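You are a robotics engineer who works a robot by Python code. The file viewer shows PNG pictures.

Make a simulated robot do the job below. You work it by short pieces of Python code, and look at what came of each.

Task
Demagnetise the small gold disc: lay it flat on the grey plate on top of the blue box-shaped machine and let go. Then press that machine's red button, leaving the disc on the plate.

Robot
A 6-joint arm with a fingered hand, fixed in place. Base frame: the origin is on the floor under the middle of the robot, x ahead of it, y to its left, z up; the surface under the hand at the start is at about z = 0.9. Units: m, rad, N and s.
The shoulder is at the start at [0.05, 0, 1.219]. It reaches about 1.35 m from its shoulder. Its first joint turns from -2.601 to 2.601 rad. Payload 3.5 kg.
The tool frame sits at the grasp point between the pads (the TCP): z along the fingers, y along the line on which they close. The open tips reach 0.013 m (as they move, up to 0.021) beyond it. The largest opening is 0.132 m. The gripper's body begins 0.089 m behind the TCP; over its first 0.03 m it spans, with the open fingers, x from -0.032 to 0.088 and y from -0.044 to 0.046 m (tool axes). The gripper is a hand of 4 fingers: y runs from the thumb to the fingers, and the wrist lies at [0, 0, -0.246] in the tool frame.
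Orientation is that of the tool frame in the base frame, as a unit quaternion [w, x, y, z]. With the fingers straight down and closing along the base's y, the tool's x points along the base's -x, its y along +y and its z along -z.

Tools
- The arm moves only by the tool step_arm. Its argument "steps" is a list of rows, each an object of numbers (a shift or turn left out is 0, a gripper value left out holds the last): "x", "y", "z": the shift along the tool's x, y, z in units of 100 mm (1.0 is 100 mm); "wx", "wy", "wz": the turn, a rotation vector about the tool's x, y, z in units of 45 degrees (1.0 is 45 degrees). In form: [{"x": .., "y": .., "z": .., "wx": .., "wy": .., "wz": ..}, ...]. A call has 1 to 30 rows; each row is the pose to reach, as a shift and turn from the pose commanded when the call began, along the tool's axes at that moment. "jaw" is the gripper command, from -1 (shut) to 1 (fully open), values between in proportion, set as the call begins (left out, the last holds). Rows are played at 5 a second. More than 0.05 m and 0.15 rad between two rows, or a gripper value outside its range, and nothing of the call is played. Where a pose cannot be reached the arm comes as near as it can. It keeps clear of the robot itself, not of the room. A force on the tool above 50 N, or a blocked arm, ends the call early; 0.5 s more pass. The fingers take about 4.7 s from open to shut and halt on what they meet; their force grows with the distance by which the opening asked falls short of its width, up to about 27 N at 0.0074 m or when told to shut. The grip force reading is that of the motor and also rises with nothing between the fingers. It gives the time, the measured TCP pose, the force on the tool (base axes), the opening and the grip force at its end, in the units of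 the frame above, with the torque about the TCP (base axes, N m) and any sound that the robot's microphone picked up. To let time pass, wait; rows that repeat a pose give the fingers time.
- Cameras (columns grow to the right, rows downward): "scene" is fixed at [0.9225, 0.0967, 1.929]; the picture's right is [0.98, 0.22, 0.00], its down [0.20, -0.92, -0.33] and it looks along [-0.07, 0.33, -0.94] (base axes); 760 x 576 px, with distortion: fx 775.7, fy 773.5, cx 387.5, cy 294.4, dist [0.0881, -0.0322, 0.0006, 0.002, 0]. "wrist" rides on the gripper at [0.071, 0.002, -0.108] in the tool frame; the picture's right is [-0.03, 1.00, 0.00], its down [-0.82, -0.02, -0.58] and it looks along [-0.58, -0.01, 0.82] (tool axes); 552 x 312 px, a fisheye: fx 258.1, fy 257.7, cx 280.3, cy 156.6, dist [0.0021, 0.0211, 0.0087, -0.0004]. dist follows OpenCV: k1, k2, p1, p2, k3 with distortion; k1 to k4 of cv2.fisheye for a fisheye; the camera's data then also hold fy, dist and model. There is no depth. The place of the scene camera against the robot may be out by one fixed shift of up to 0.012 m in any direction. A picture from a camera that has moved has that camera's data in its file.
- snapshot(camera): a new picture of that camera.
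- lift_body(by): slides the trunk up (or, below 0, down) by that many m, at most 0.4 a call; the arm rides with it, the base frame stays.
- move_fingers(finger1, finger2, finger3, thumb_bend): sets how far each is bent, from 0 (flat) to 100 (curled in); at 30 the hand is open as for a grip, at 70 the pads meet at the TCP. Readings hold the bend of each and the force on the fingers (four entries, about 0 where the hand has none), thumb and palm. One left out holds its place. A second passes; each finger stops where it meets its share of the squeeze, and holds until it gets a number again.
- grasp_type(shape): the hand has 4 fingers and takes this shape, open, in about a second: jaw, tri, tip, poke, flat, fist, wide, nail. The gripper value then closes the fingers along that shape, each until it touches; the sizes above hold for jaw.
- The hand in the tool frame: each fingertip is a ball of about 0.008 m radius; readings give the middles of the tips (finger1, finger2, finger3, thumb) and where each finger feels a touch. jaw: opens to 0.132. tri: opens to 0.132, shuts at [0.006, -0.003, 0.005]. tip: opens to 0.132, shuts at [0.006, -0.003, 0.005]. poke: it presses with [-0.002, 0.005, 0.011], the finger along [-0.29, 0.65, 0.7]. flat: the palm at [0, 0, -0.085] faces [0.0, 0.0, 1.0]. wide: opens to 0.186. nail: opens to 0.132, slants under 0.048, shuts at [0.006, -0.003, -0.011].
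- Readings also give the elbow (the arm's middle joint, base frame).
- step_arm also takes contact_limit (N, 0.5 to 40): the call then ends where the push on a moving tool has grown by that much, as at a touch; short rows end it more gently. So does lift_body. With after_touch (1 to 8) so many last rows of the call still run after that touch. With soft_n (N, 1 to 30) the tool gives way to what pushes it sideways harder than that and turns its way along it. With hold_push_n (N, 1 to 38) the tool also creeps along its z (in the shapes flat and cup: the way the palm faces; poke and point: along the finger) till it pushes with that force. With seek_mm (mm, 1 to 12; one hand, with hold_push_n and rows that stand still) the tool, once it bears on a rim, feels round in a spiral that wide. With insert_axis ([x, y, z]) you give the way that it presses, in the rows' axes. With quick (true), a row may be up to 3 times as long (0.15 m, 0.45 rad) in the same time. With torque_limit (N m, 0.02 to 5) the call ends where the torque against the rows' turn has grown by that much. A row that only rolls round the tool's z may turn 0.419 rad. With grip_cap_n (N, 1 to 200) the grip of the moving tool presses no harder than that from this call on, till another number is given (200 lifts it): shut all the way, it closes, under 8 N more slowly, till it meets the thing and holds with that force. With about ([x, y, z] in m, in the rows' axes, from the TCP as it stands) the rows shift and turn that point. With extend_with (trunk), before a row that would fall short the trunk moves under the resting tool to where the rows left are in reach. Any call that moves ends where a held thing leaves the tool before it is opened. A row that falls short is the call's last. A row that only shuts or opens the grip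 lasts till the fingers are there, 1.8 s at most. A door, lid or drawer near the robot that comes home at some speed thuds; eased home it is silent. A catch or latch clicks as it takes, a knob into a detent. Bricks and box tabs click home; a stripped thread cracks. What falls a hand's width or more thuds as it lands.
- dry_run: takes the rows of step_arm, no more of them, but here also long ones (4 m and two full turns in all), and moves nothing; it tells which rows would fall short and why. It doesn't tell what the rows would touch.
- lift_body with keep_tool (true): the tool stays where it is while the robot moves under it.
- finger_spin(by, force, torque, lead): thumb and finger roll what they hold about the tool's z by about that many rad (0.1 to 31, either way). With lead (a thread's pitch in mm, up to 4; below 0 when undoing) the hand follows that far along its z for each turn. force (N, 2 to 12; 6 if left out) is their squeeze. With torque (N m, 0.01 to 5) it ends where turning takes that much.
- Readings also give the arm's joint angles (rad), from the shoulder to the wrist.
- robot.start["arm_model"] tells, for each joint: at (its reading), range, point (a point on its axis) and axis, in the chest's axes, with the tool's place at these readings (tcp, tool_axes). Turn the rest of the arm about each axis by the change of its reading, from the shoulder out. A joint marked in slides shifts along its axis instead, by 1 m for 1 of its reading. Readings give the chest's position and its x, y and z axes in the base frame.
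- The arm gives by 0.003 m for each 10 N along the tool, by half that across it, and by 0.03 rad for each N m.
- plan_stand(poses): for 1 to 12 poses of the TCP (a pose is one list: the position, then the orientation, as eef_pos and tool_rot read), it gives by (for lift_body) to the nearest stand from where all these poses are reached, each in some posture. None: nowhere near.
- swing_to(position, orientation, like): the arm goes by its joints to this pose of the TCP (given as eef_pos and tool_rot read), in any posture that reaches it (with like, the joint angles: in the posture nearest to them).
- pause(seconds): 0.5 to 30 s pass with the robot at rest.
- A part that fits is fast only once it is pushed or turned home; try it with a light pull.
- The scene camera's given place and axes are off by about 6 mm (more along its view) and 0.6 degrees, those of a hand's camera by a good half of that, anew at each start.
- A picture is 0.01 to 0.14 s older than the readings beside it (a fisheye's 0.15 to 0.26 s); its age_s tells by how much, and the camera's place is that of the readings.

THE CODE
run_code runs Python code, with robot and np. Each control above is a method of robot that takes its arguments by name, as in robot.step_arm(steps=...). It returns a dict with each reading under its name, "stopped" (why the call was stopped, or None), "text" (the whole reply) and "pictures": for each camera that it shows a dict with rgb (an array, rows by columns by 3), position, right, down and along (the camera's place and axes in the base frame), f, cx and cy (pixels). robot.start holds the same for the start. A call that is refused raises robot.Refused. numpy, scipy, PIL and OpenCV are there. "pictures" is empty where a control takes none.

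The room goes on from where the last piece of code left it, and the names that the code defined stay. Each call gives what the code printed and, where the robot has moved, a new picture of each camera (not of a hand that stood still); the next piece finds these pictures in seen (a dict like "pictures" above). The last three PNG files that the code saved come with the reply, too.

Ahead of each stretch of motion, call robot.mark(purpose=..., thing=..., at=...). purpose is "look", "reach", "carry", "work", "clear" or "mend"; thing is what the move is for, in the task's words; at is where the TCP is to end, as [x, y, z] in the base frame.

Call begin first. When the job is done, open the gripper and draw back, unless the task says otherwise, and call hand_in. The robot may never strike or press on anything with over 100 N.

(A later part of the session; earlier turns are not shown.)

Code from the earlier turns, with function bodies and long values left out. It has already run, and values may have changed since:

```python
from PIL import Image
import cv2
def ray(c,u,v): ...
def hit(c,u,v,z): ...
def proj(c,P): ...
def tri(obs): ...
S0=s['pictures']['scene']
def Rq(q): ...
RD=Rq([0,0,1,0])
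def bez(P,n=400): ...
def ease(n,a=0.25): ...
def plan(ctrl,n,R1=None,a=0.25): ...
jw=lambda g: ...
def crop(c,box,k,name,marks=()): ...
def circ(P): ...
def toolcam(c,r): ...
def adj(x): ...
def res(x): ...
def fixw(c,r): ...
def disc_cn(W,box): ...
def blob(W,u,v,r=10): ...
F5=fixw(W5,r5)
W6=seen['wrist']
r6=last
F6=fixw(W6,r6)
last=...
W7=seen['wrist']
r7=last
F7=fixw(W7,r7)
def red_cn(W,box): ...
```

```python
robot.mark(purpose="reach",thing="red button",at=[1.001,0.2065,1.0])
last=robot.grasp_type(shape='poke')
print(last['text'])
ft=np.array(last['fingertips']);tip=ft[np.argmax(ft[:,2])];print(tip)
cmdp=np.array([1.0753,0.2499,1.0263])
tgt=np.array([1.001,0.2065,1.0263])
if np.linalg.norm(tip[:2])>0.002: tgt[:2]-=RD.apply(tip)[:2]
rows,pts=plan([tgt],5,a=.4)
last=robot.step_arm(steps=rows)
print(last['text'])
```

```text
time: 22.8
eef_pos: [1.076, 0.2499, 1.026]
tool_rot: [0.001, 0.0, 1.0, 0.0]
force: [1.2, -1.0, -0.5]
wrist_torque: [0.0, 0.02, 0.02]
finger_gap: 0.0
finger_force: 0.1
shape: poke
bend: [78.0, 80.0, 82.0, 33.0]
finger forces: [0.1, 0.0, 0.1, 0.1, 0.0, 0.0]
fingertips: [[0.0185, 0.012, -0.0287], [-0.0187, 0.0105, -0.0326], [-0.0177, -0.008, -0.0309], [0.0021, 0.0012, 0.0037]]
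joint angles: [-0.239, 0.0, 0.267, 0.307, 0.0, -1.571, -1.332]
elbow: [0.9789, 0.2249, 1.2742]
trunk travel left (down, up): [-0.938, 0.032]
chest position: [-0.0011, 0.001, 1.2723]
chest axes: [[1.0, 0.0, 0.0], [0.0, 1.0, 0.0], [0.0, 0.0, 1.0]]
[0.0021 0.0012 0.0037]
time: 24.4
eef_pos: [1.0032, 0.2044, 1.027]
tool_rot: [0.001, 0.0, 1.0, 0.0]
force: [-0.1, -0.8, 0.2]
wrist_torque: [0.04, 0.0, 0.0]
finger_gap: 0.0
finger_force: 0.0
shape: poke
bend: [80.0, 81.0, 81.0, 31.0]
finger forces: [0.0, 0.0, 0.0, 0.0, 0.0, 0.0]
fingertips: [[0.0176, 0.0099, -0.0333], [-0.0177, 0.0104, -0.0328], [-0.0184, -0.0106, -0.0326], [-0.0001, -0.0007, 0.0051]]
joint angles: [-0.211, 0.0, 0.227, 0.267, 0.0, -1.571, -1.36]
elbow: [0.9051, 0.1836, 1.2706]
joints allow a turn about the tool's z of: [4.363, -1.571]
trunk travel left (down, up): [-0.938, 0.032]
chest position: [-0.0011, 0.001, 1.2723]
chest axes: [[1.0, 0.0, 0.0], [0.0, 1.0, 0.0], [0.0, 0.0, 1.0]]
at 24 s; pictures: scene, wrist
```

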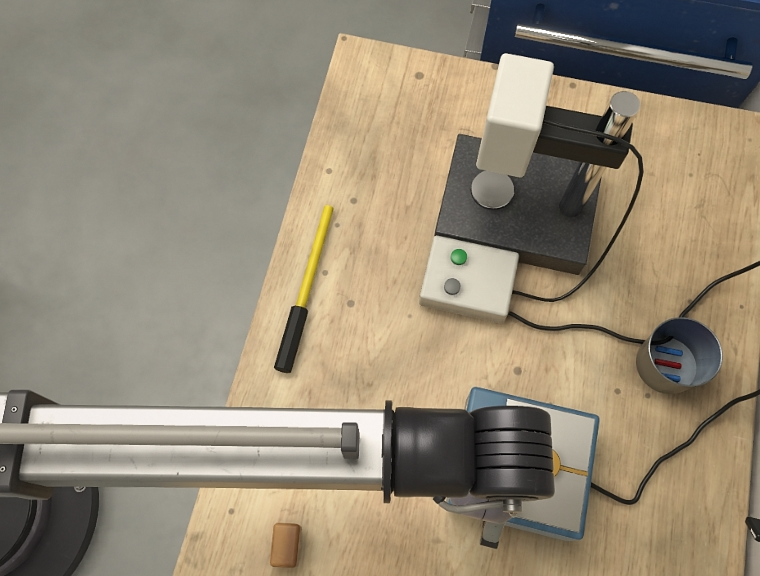

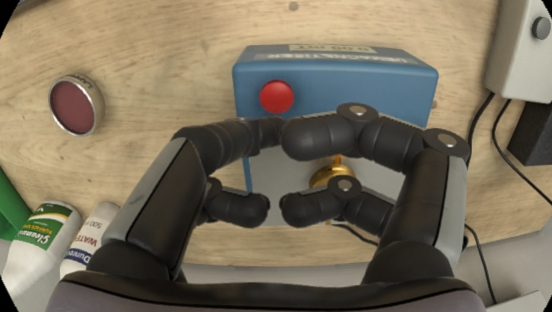

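```python
W8=seen['wrist'];r8=last;F8=fixw(W8,r8);print(F8['tcp'])
for z in (.98,.985,.99):
    print(z,circ(np.array([hit(F8,u,v,z) for u,v in red_cn(F8,(250,72,302,120)) if v>90])))
def display(W,box,name):
    Image.fromarray(W['rgb']).crop(box).rotate(180).resize(((box[2]-box[0])*7,(box[3]-box[1])*20),Image.BICUBIC).save(name)
display(W8,(260,36,430,72),'a.png')
```

```text
[1.0025 0.2043 1.0264]
0.98 (array([1.0011, 0.205 ]), np.float64(0.011140410424480147))
0.985 (array([0.9991, 0.2052]), np.float64(0.010788063014988383))
0.99 (array([0.9971, 0.2053]), np.float64(0.01043571560562993))
at 24 s; pictures: a.png
```

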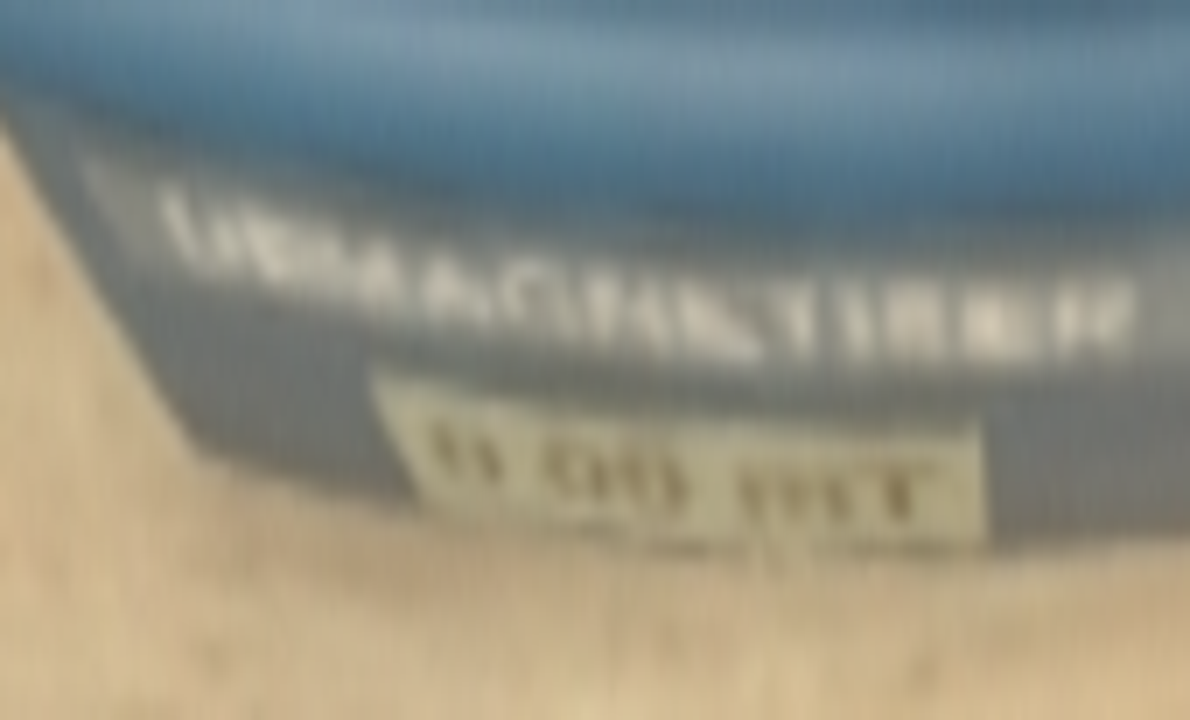

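```python
robot.mark(purpose="work",thing="red button",at=[1.002,0.205,0.992])
last=robot.lift_body(by=-0.038,contact_limit=7.0)
print(last['text'])
```

```text
time: 27.1
eef_pos: [1.0028, 0.2039, 0.9943]
tool_rot: [0.001, 0.0, 1.0, 0.0]
force: [1.2, 0.6, 2.9]
wrist_torque: [-0.01, -0.02, 0.01]
finger_gap: 0.0
finger_force: 0.2
shape: poke
bend: [80.0, 81.0, 81.0, 31.0]
finger forces: [0.0, 0.0, 0.0, 0.1, 2.2, 0.0]
fingertips: [[0.0176, 0.0099, -0.0333], [-0.0177, 0.0104, -0.0328], [-0.0184, -0.0106, -0.0326], [-0.0004, 0.0014, 0.0043]]
touch: [-, -, -, [0.0005, 0.0012, 0.0142]]
joint angles: [-0.211, 0.0, 0.229, 0.267, 0.0, -1.571, -1.36]
elbow: [0.9054, 0.1813, 1.2425]
trunk travel left (down, up): [-0.905, 0.065]
chest position: [-0.0008, -0.0004, 1.2401]
chest axes: [[1.0, 0.0, 0.0004], [0.0, 1.0, 0.0002], [-0.0004, -0.0002, 1.0]]
heard: click
stopped: the force on the tool changed by as much as was asked; the commanded pose is now the measured one
at 27 s; pictures: scene, wrist
```

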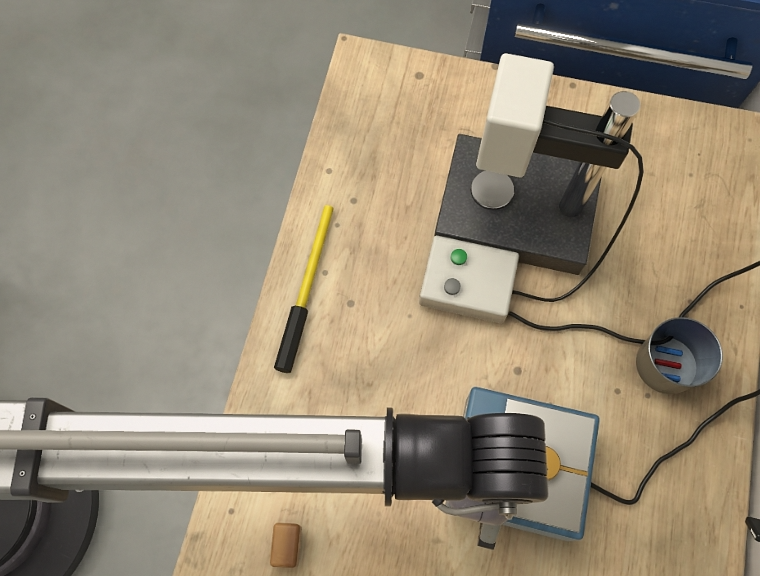

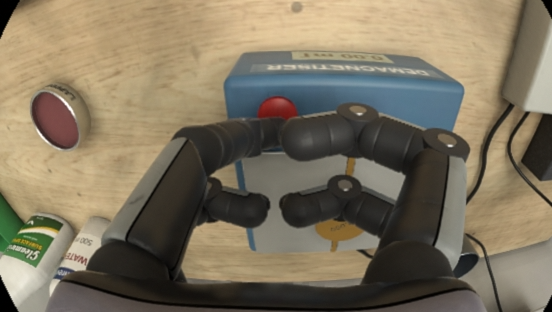

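```python
display(seen['wrist'],(260,42,440,82),'a.png')
robot.mark(purpose="clear",thing="red button",at=[1.002,0.205,1.04])
last=robot.lift_body(by=0.046)
print(last['text'])
```

```text
time: 28.3
eef_pos: [1.0034, 0.2039, 1.0412]
tool_rot: [0.001, 0.0, 1.0, 0.0]
force: [0.3, 0.1, -0.2]
wrist_torque: [-0.04, 0.01, 0.01]
finger_gap: 0.0
finger_force: 0.1
shape: poke
bend: [80.0, 81.0, 81.0, 31.0]
finger forces: [0.0, 0.0, 0.0, 0.0, 0.0, 0.1]
fingertips: [[0.0176, 0.0099, -0.0333], [-0.0177, 0.0104, -0.0328], [-0.0184, -0.0106, -0.0326], [0.0006, -0.0007, 0.0062]]
joint angles: [-0.211, 0.0, 0.229, 0.267, 0.0, -1.571, -1.36]
elbow: [0.9013, 0.1855, 1.2861]
trunk travel left (down, up): [-0.951, 0.019]
chest position: [-0.0001, 0.0, 1.287]
chest axes: [[1.0, 0.0, -0.0001], [0.0, 1.0, 0.0], [0.0001, 0.0, 1.0]]
at 28 s; pictures: scene, wrist, a.png
```

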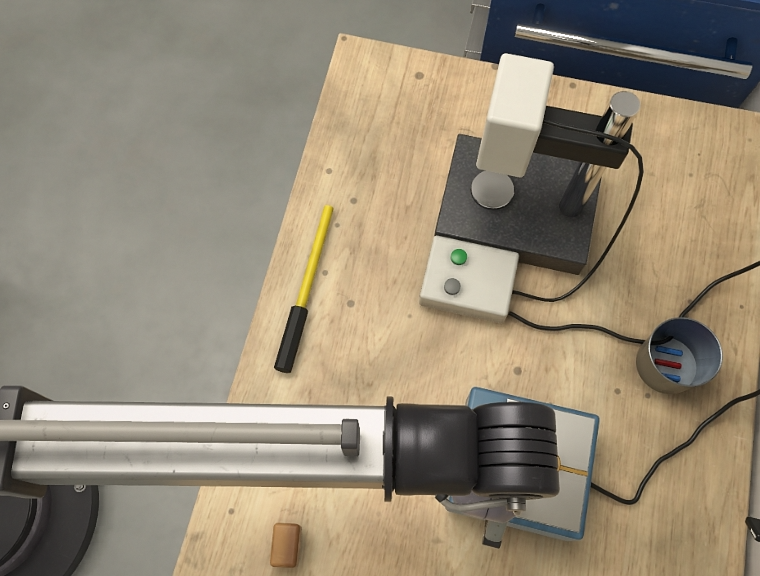

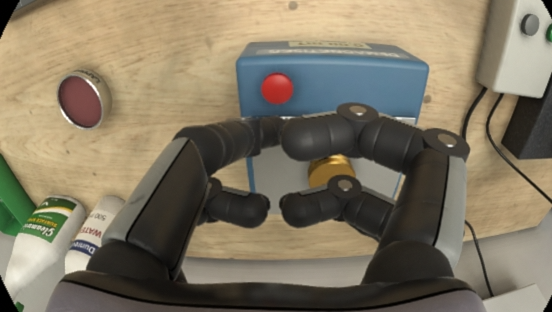

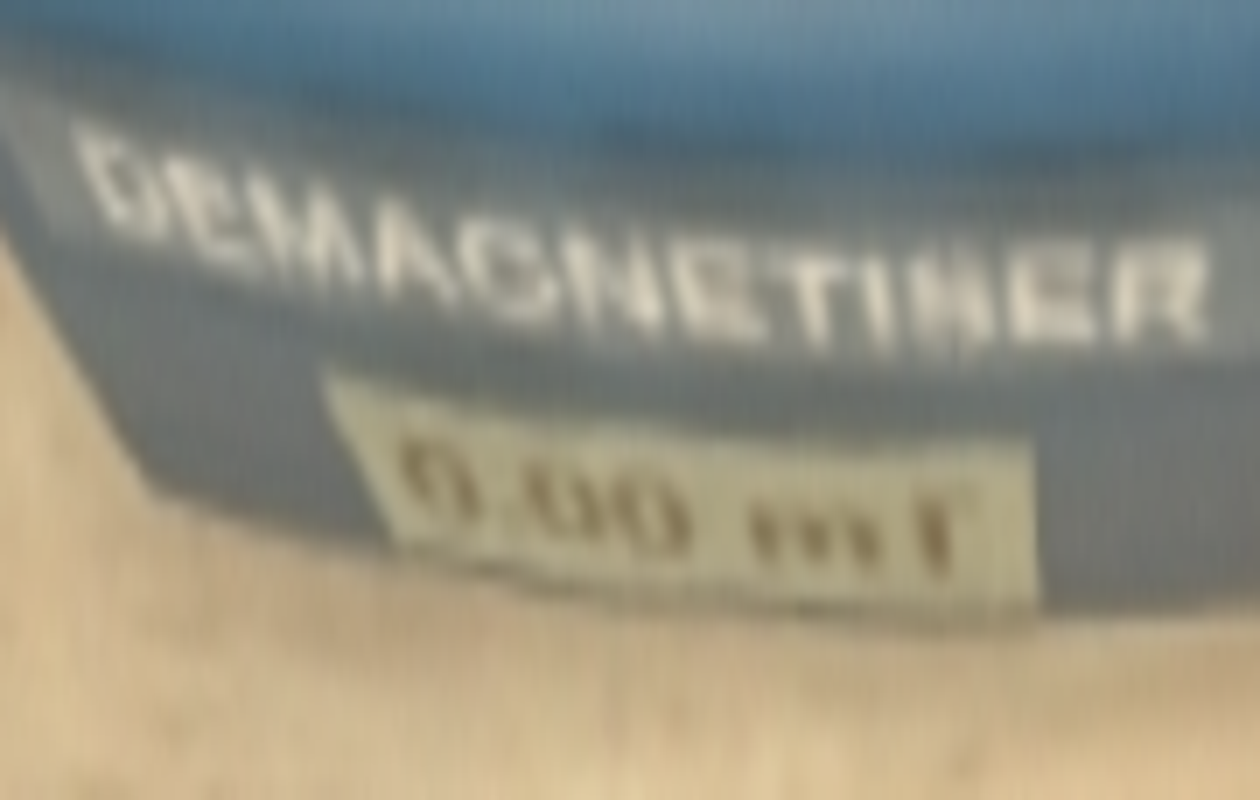

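```python
cmdp=np.array([1.003,0.204,1.041])
rows,pts=plan([[0.87,0.185,1.041]],7,a=.35)
robot.mark(purpose="clear",thing="red button",at=[0.87,0.185,1.041])
last=robot.step_arm(steps=rows,jaw=1)
print(last['text'])
if last['finger_gap']<0.02:
    last=robot.grasp_type(shape='jaw')
    print(last['text'])
```

```text
time: 30.0
eef_pos: [0.8712, 0.1847, 1.04]
tool_rot: [0.001, 0.0, 1.0, 0.0]
force: [-0.8, -0.8, 0.1]
wrist_torque: [0.03, -0.02, 0.0]
finger_gap: 0.0
finger_force: 0.1
shape: poke
bend: [80.0, 81.0, 81.0, 31.0]
finger forces: [0.0, 0.0, 0.1, 0.0, 0.0, 0.0]
fingertips: [[0.0176, 0.0099, -0.0333], [-0.0177, 0.0104, -0.0328], [-0.0184, -0.0106, -0.0326], [0.0006, -0.0007, 0.0062]]
joint angles: [-0.222, 0.0, 0.162, 0.199, 0.0, -1.569, -1.349]
elbow: [0.7729, 0.1609, 1.2874]
joints allow a turn about the tool's z of: [4.363, -1.571]
trunk travel left (down, up): [-0.951, 0.019]
chest position: [-0.0002, 0.0, 1.2866]
chest axes: [[1.0, 0.0, 0.0], [0.0, 1.0, 0.0], [0.0, 0.0, 1.0]]
time: 30.9
eef_pos: [0.8712, 0.1847, 1.04]
tool_rot: [0.001, 0.0, 1.0, 0.0]
force: [-0.6, -0.2, 0.8]
wrist_torque: [-0.04, 0.01, -0.02]
finger_gap: 0.1319
finger_force: 0.0
shape: jaw
bend: [31.0, 31.0, 31.0, 30.0]
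finger forces: [0.1, 0.0, 0.0, 0.0, 0.1, 0.0]
fingertips: [[0.0181, 0.0735, 0.0058], [-0.0181, 0.0735, 0.007], [-0.018, -0.0727, 0.006], [0.017, -0.0721, 0.0061]]
joint angles: [-0.222, 0.0, 0.162, 0.199, 0.0, -1.571, -1.349]
elbow: [0.7729, 0.1609, 1.2874]
trunk travel left (down, up): [-0.951, 0.019]
chest position: [-0.0002, 0.0, 1.2866]
chest axes: [[1.0, 0.0, 0.0], [0.0, 1.0, 0.0], [0.0, 0.0, 1.0]]
at 31 s; pictures: scene, wrist
```

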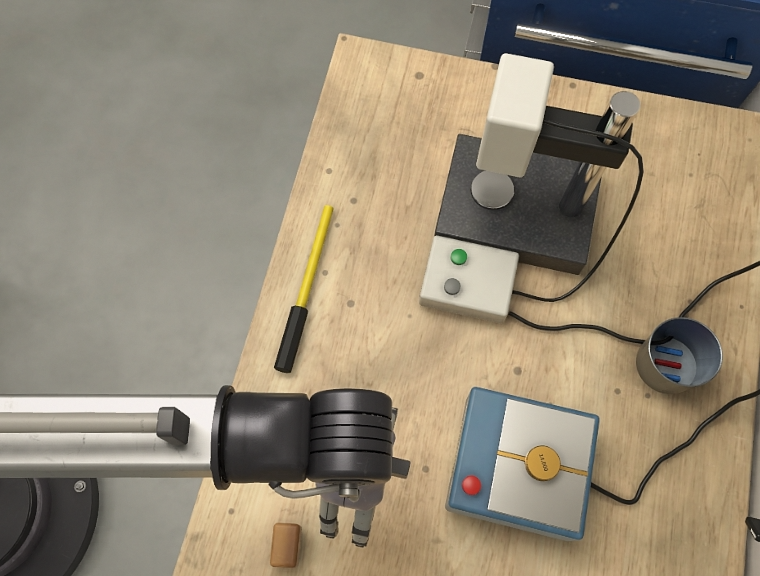

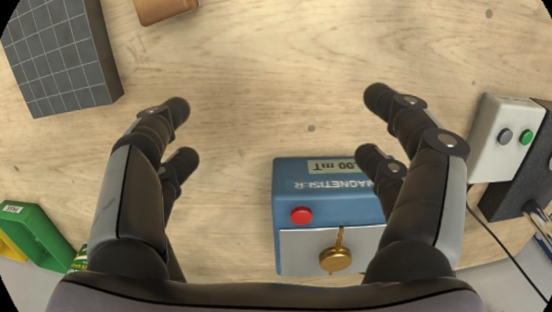

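Request:
hand_in()

```text
Handed in.
```

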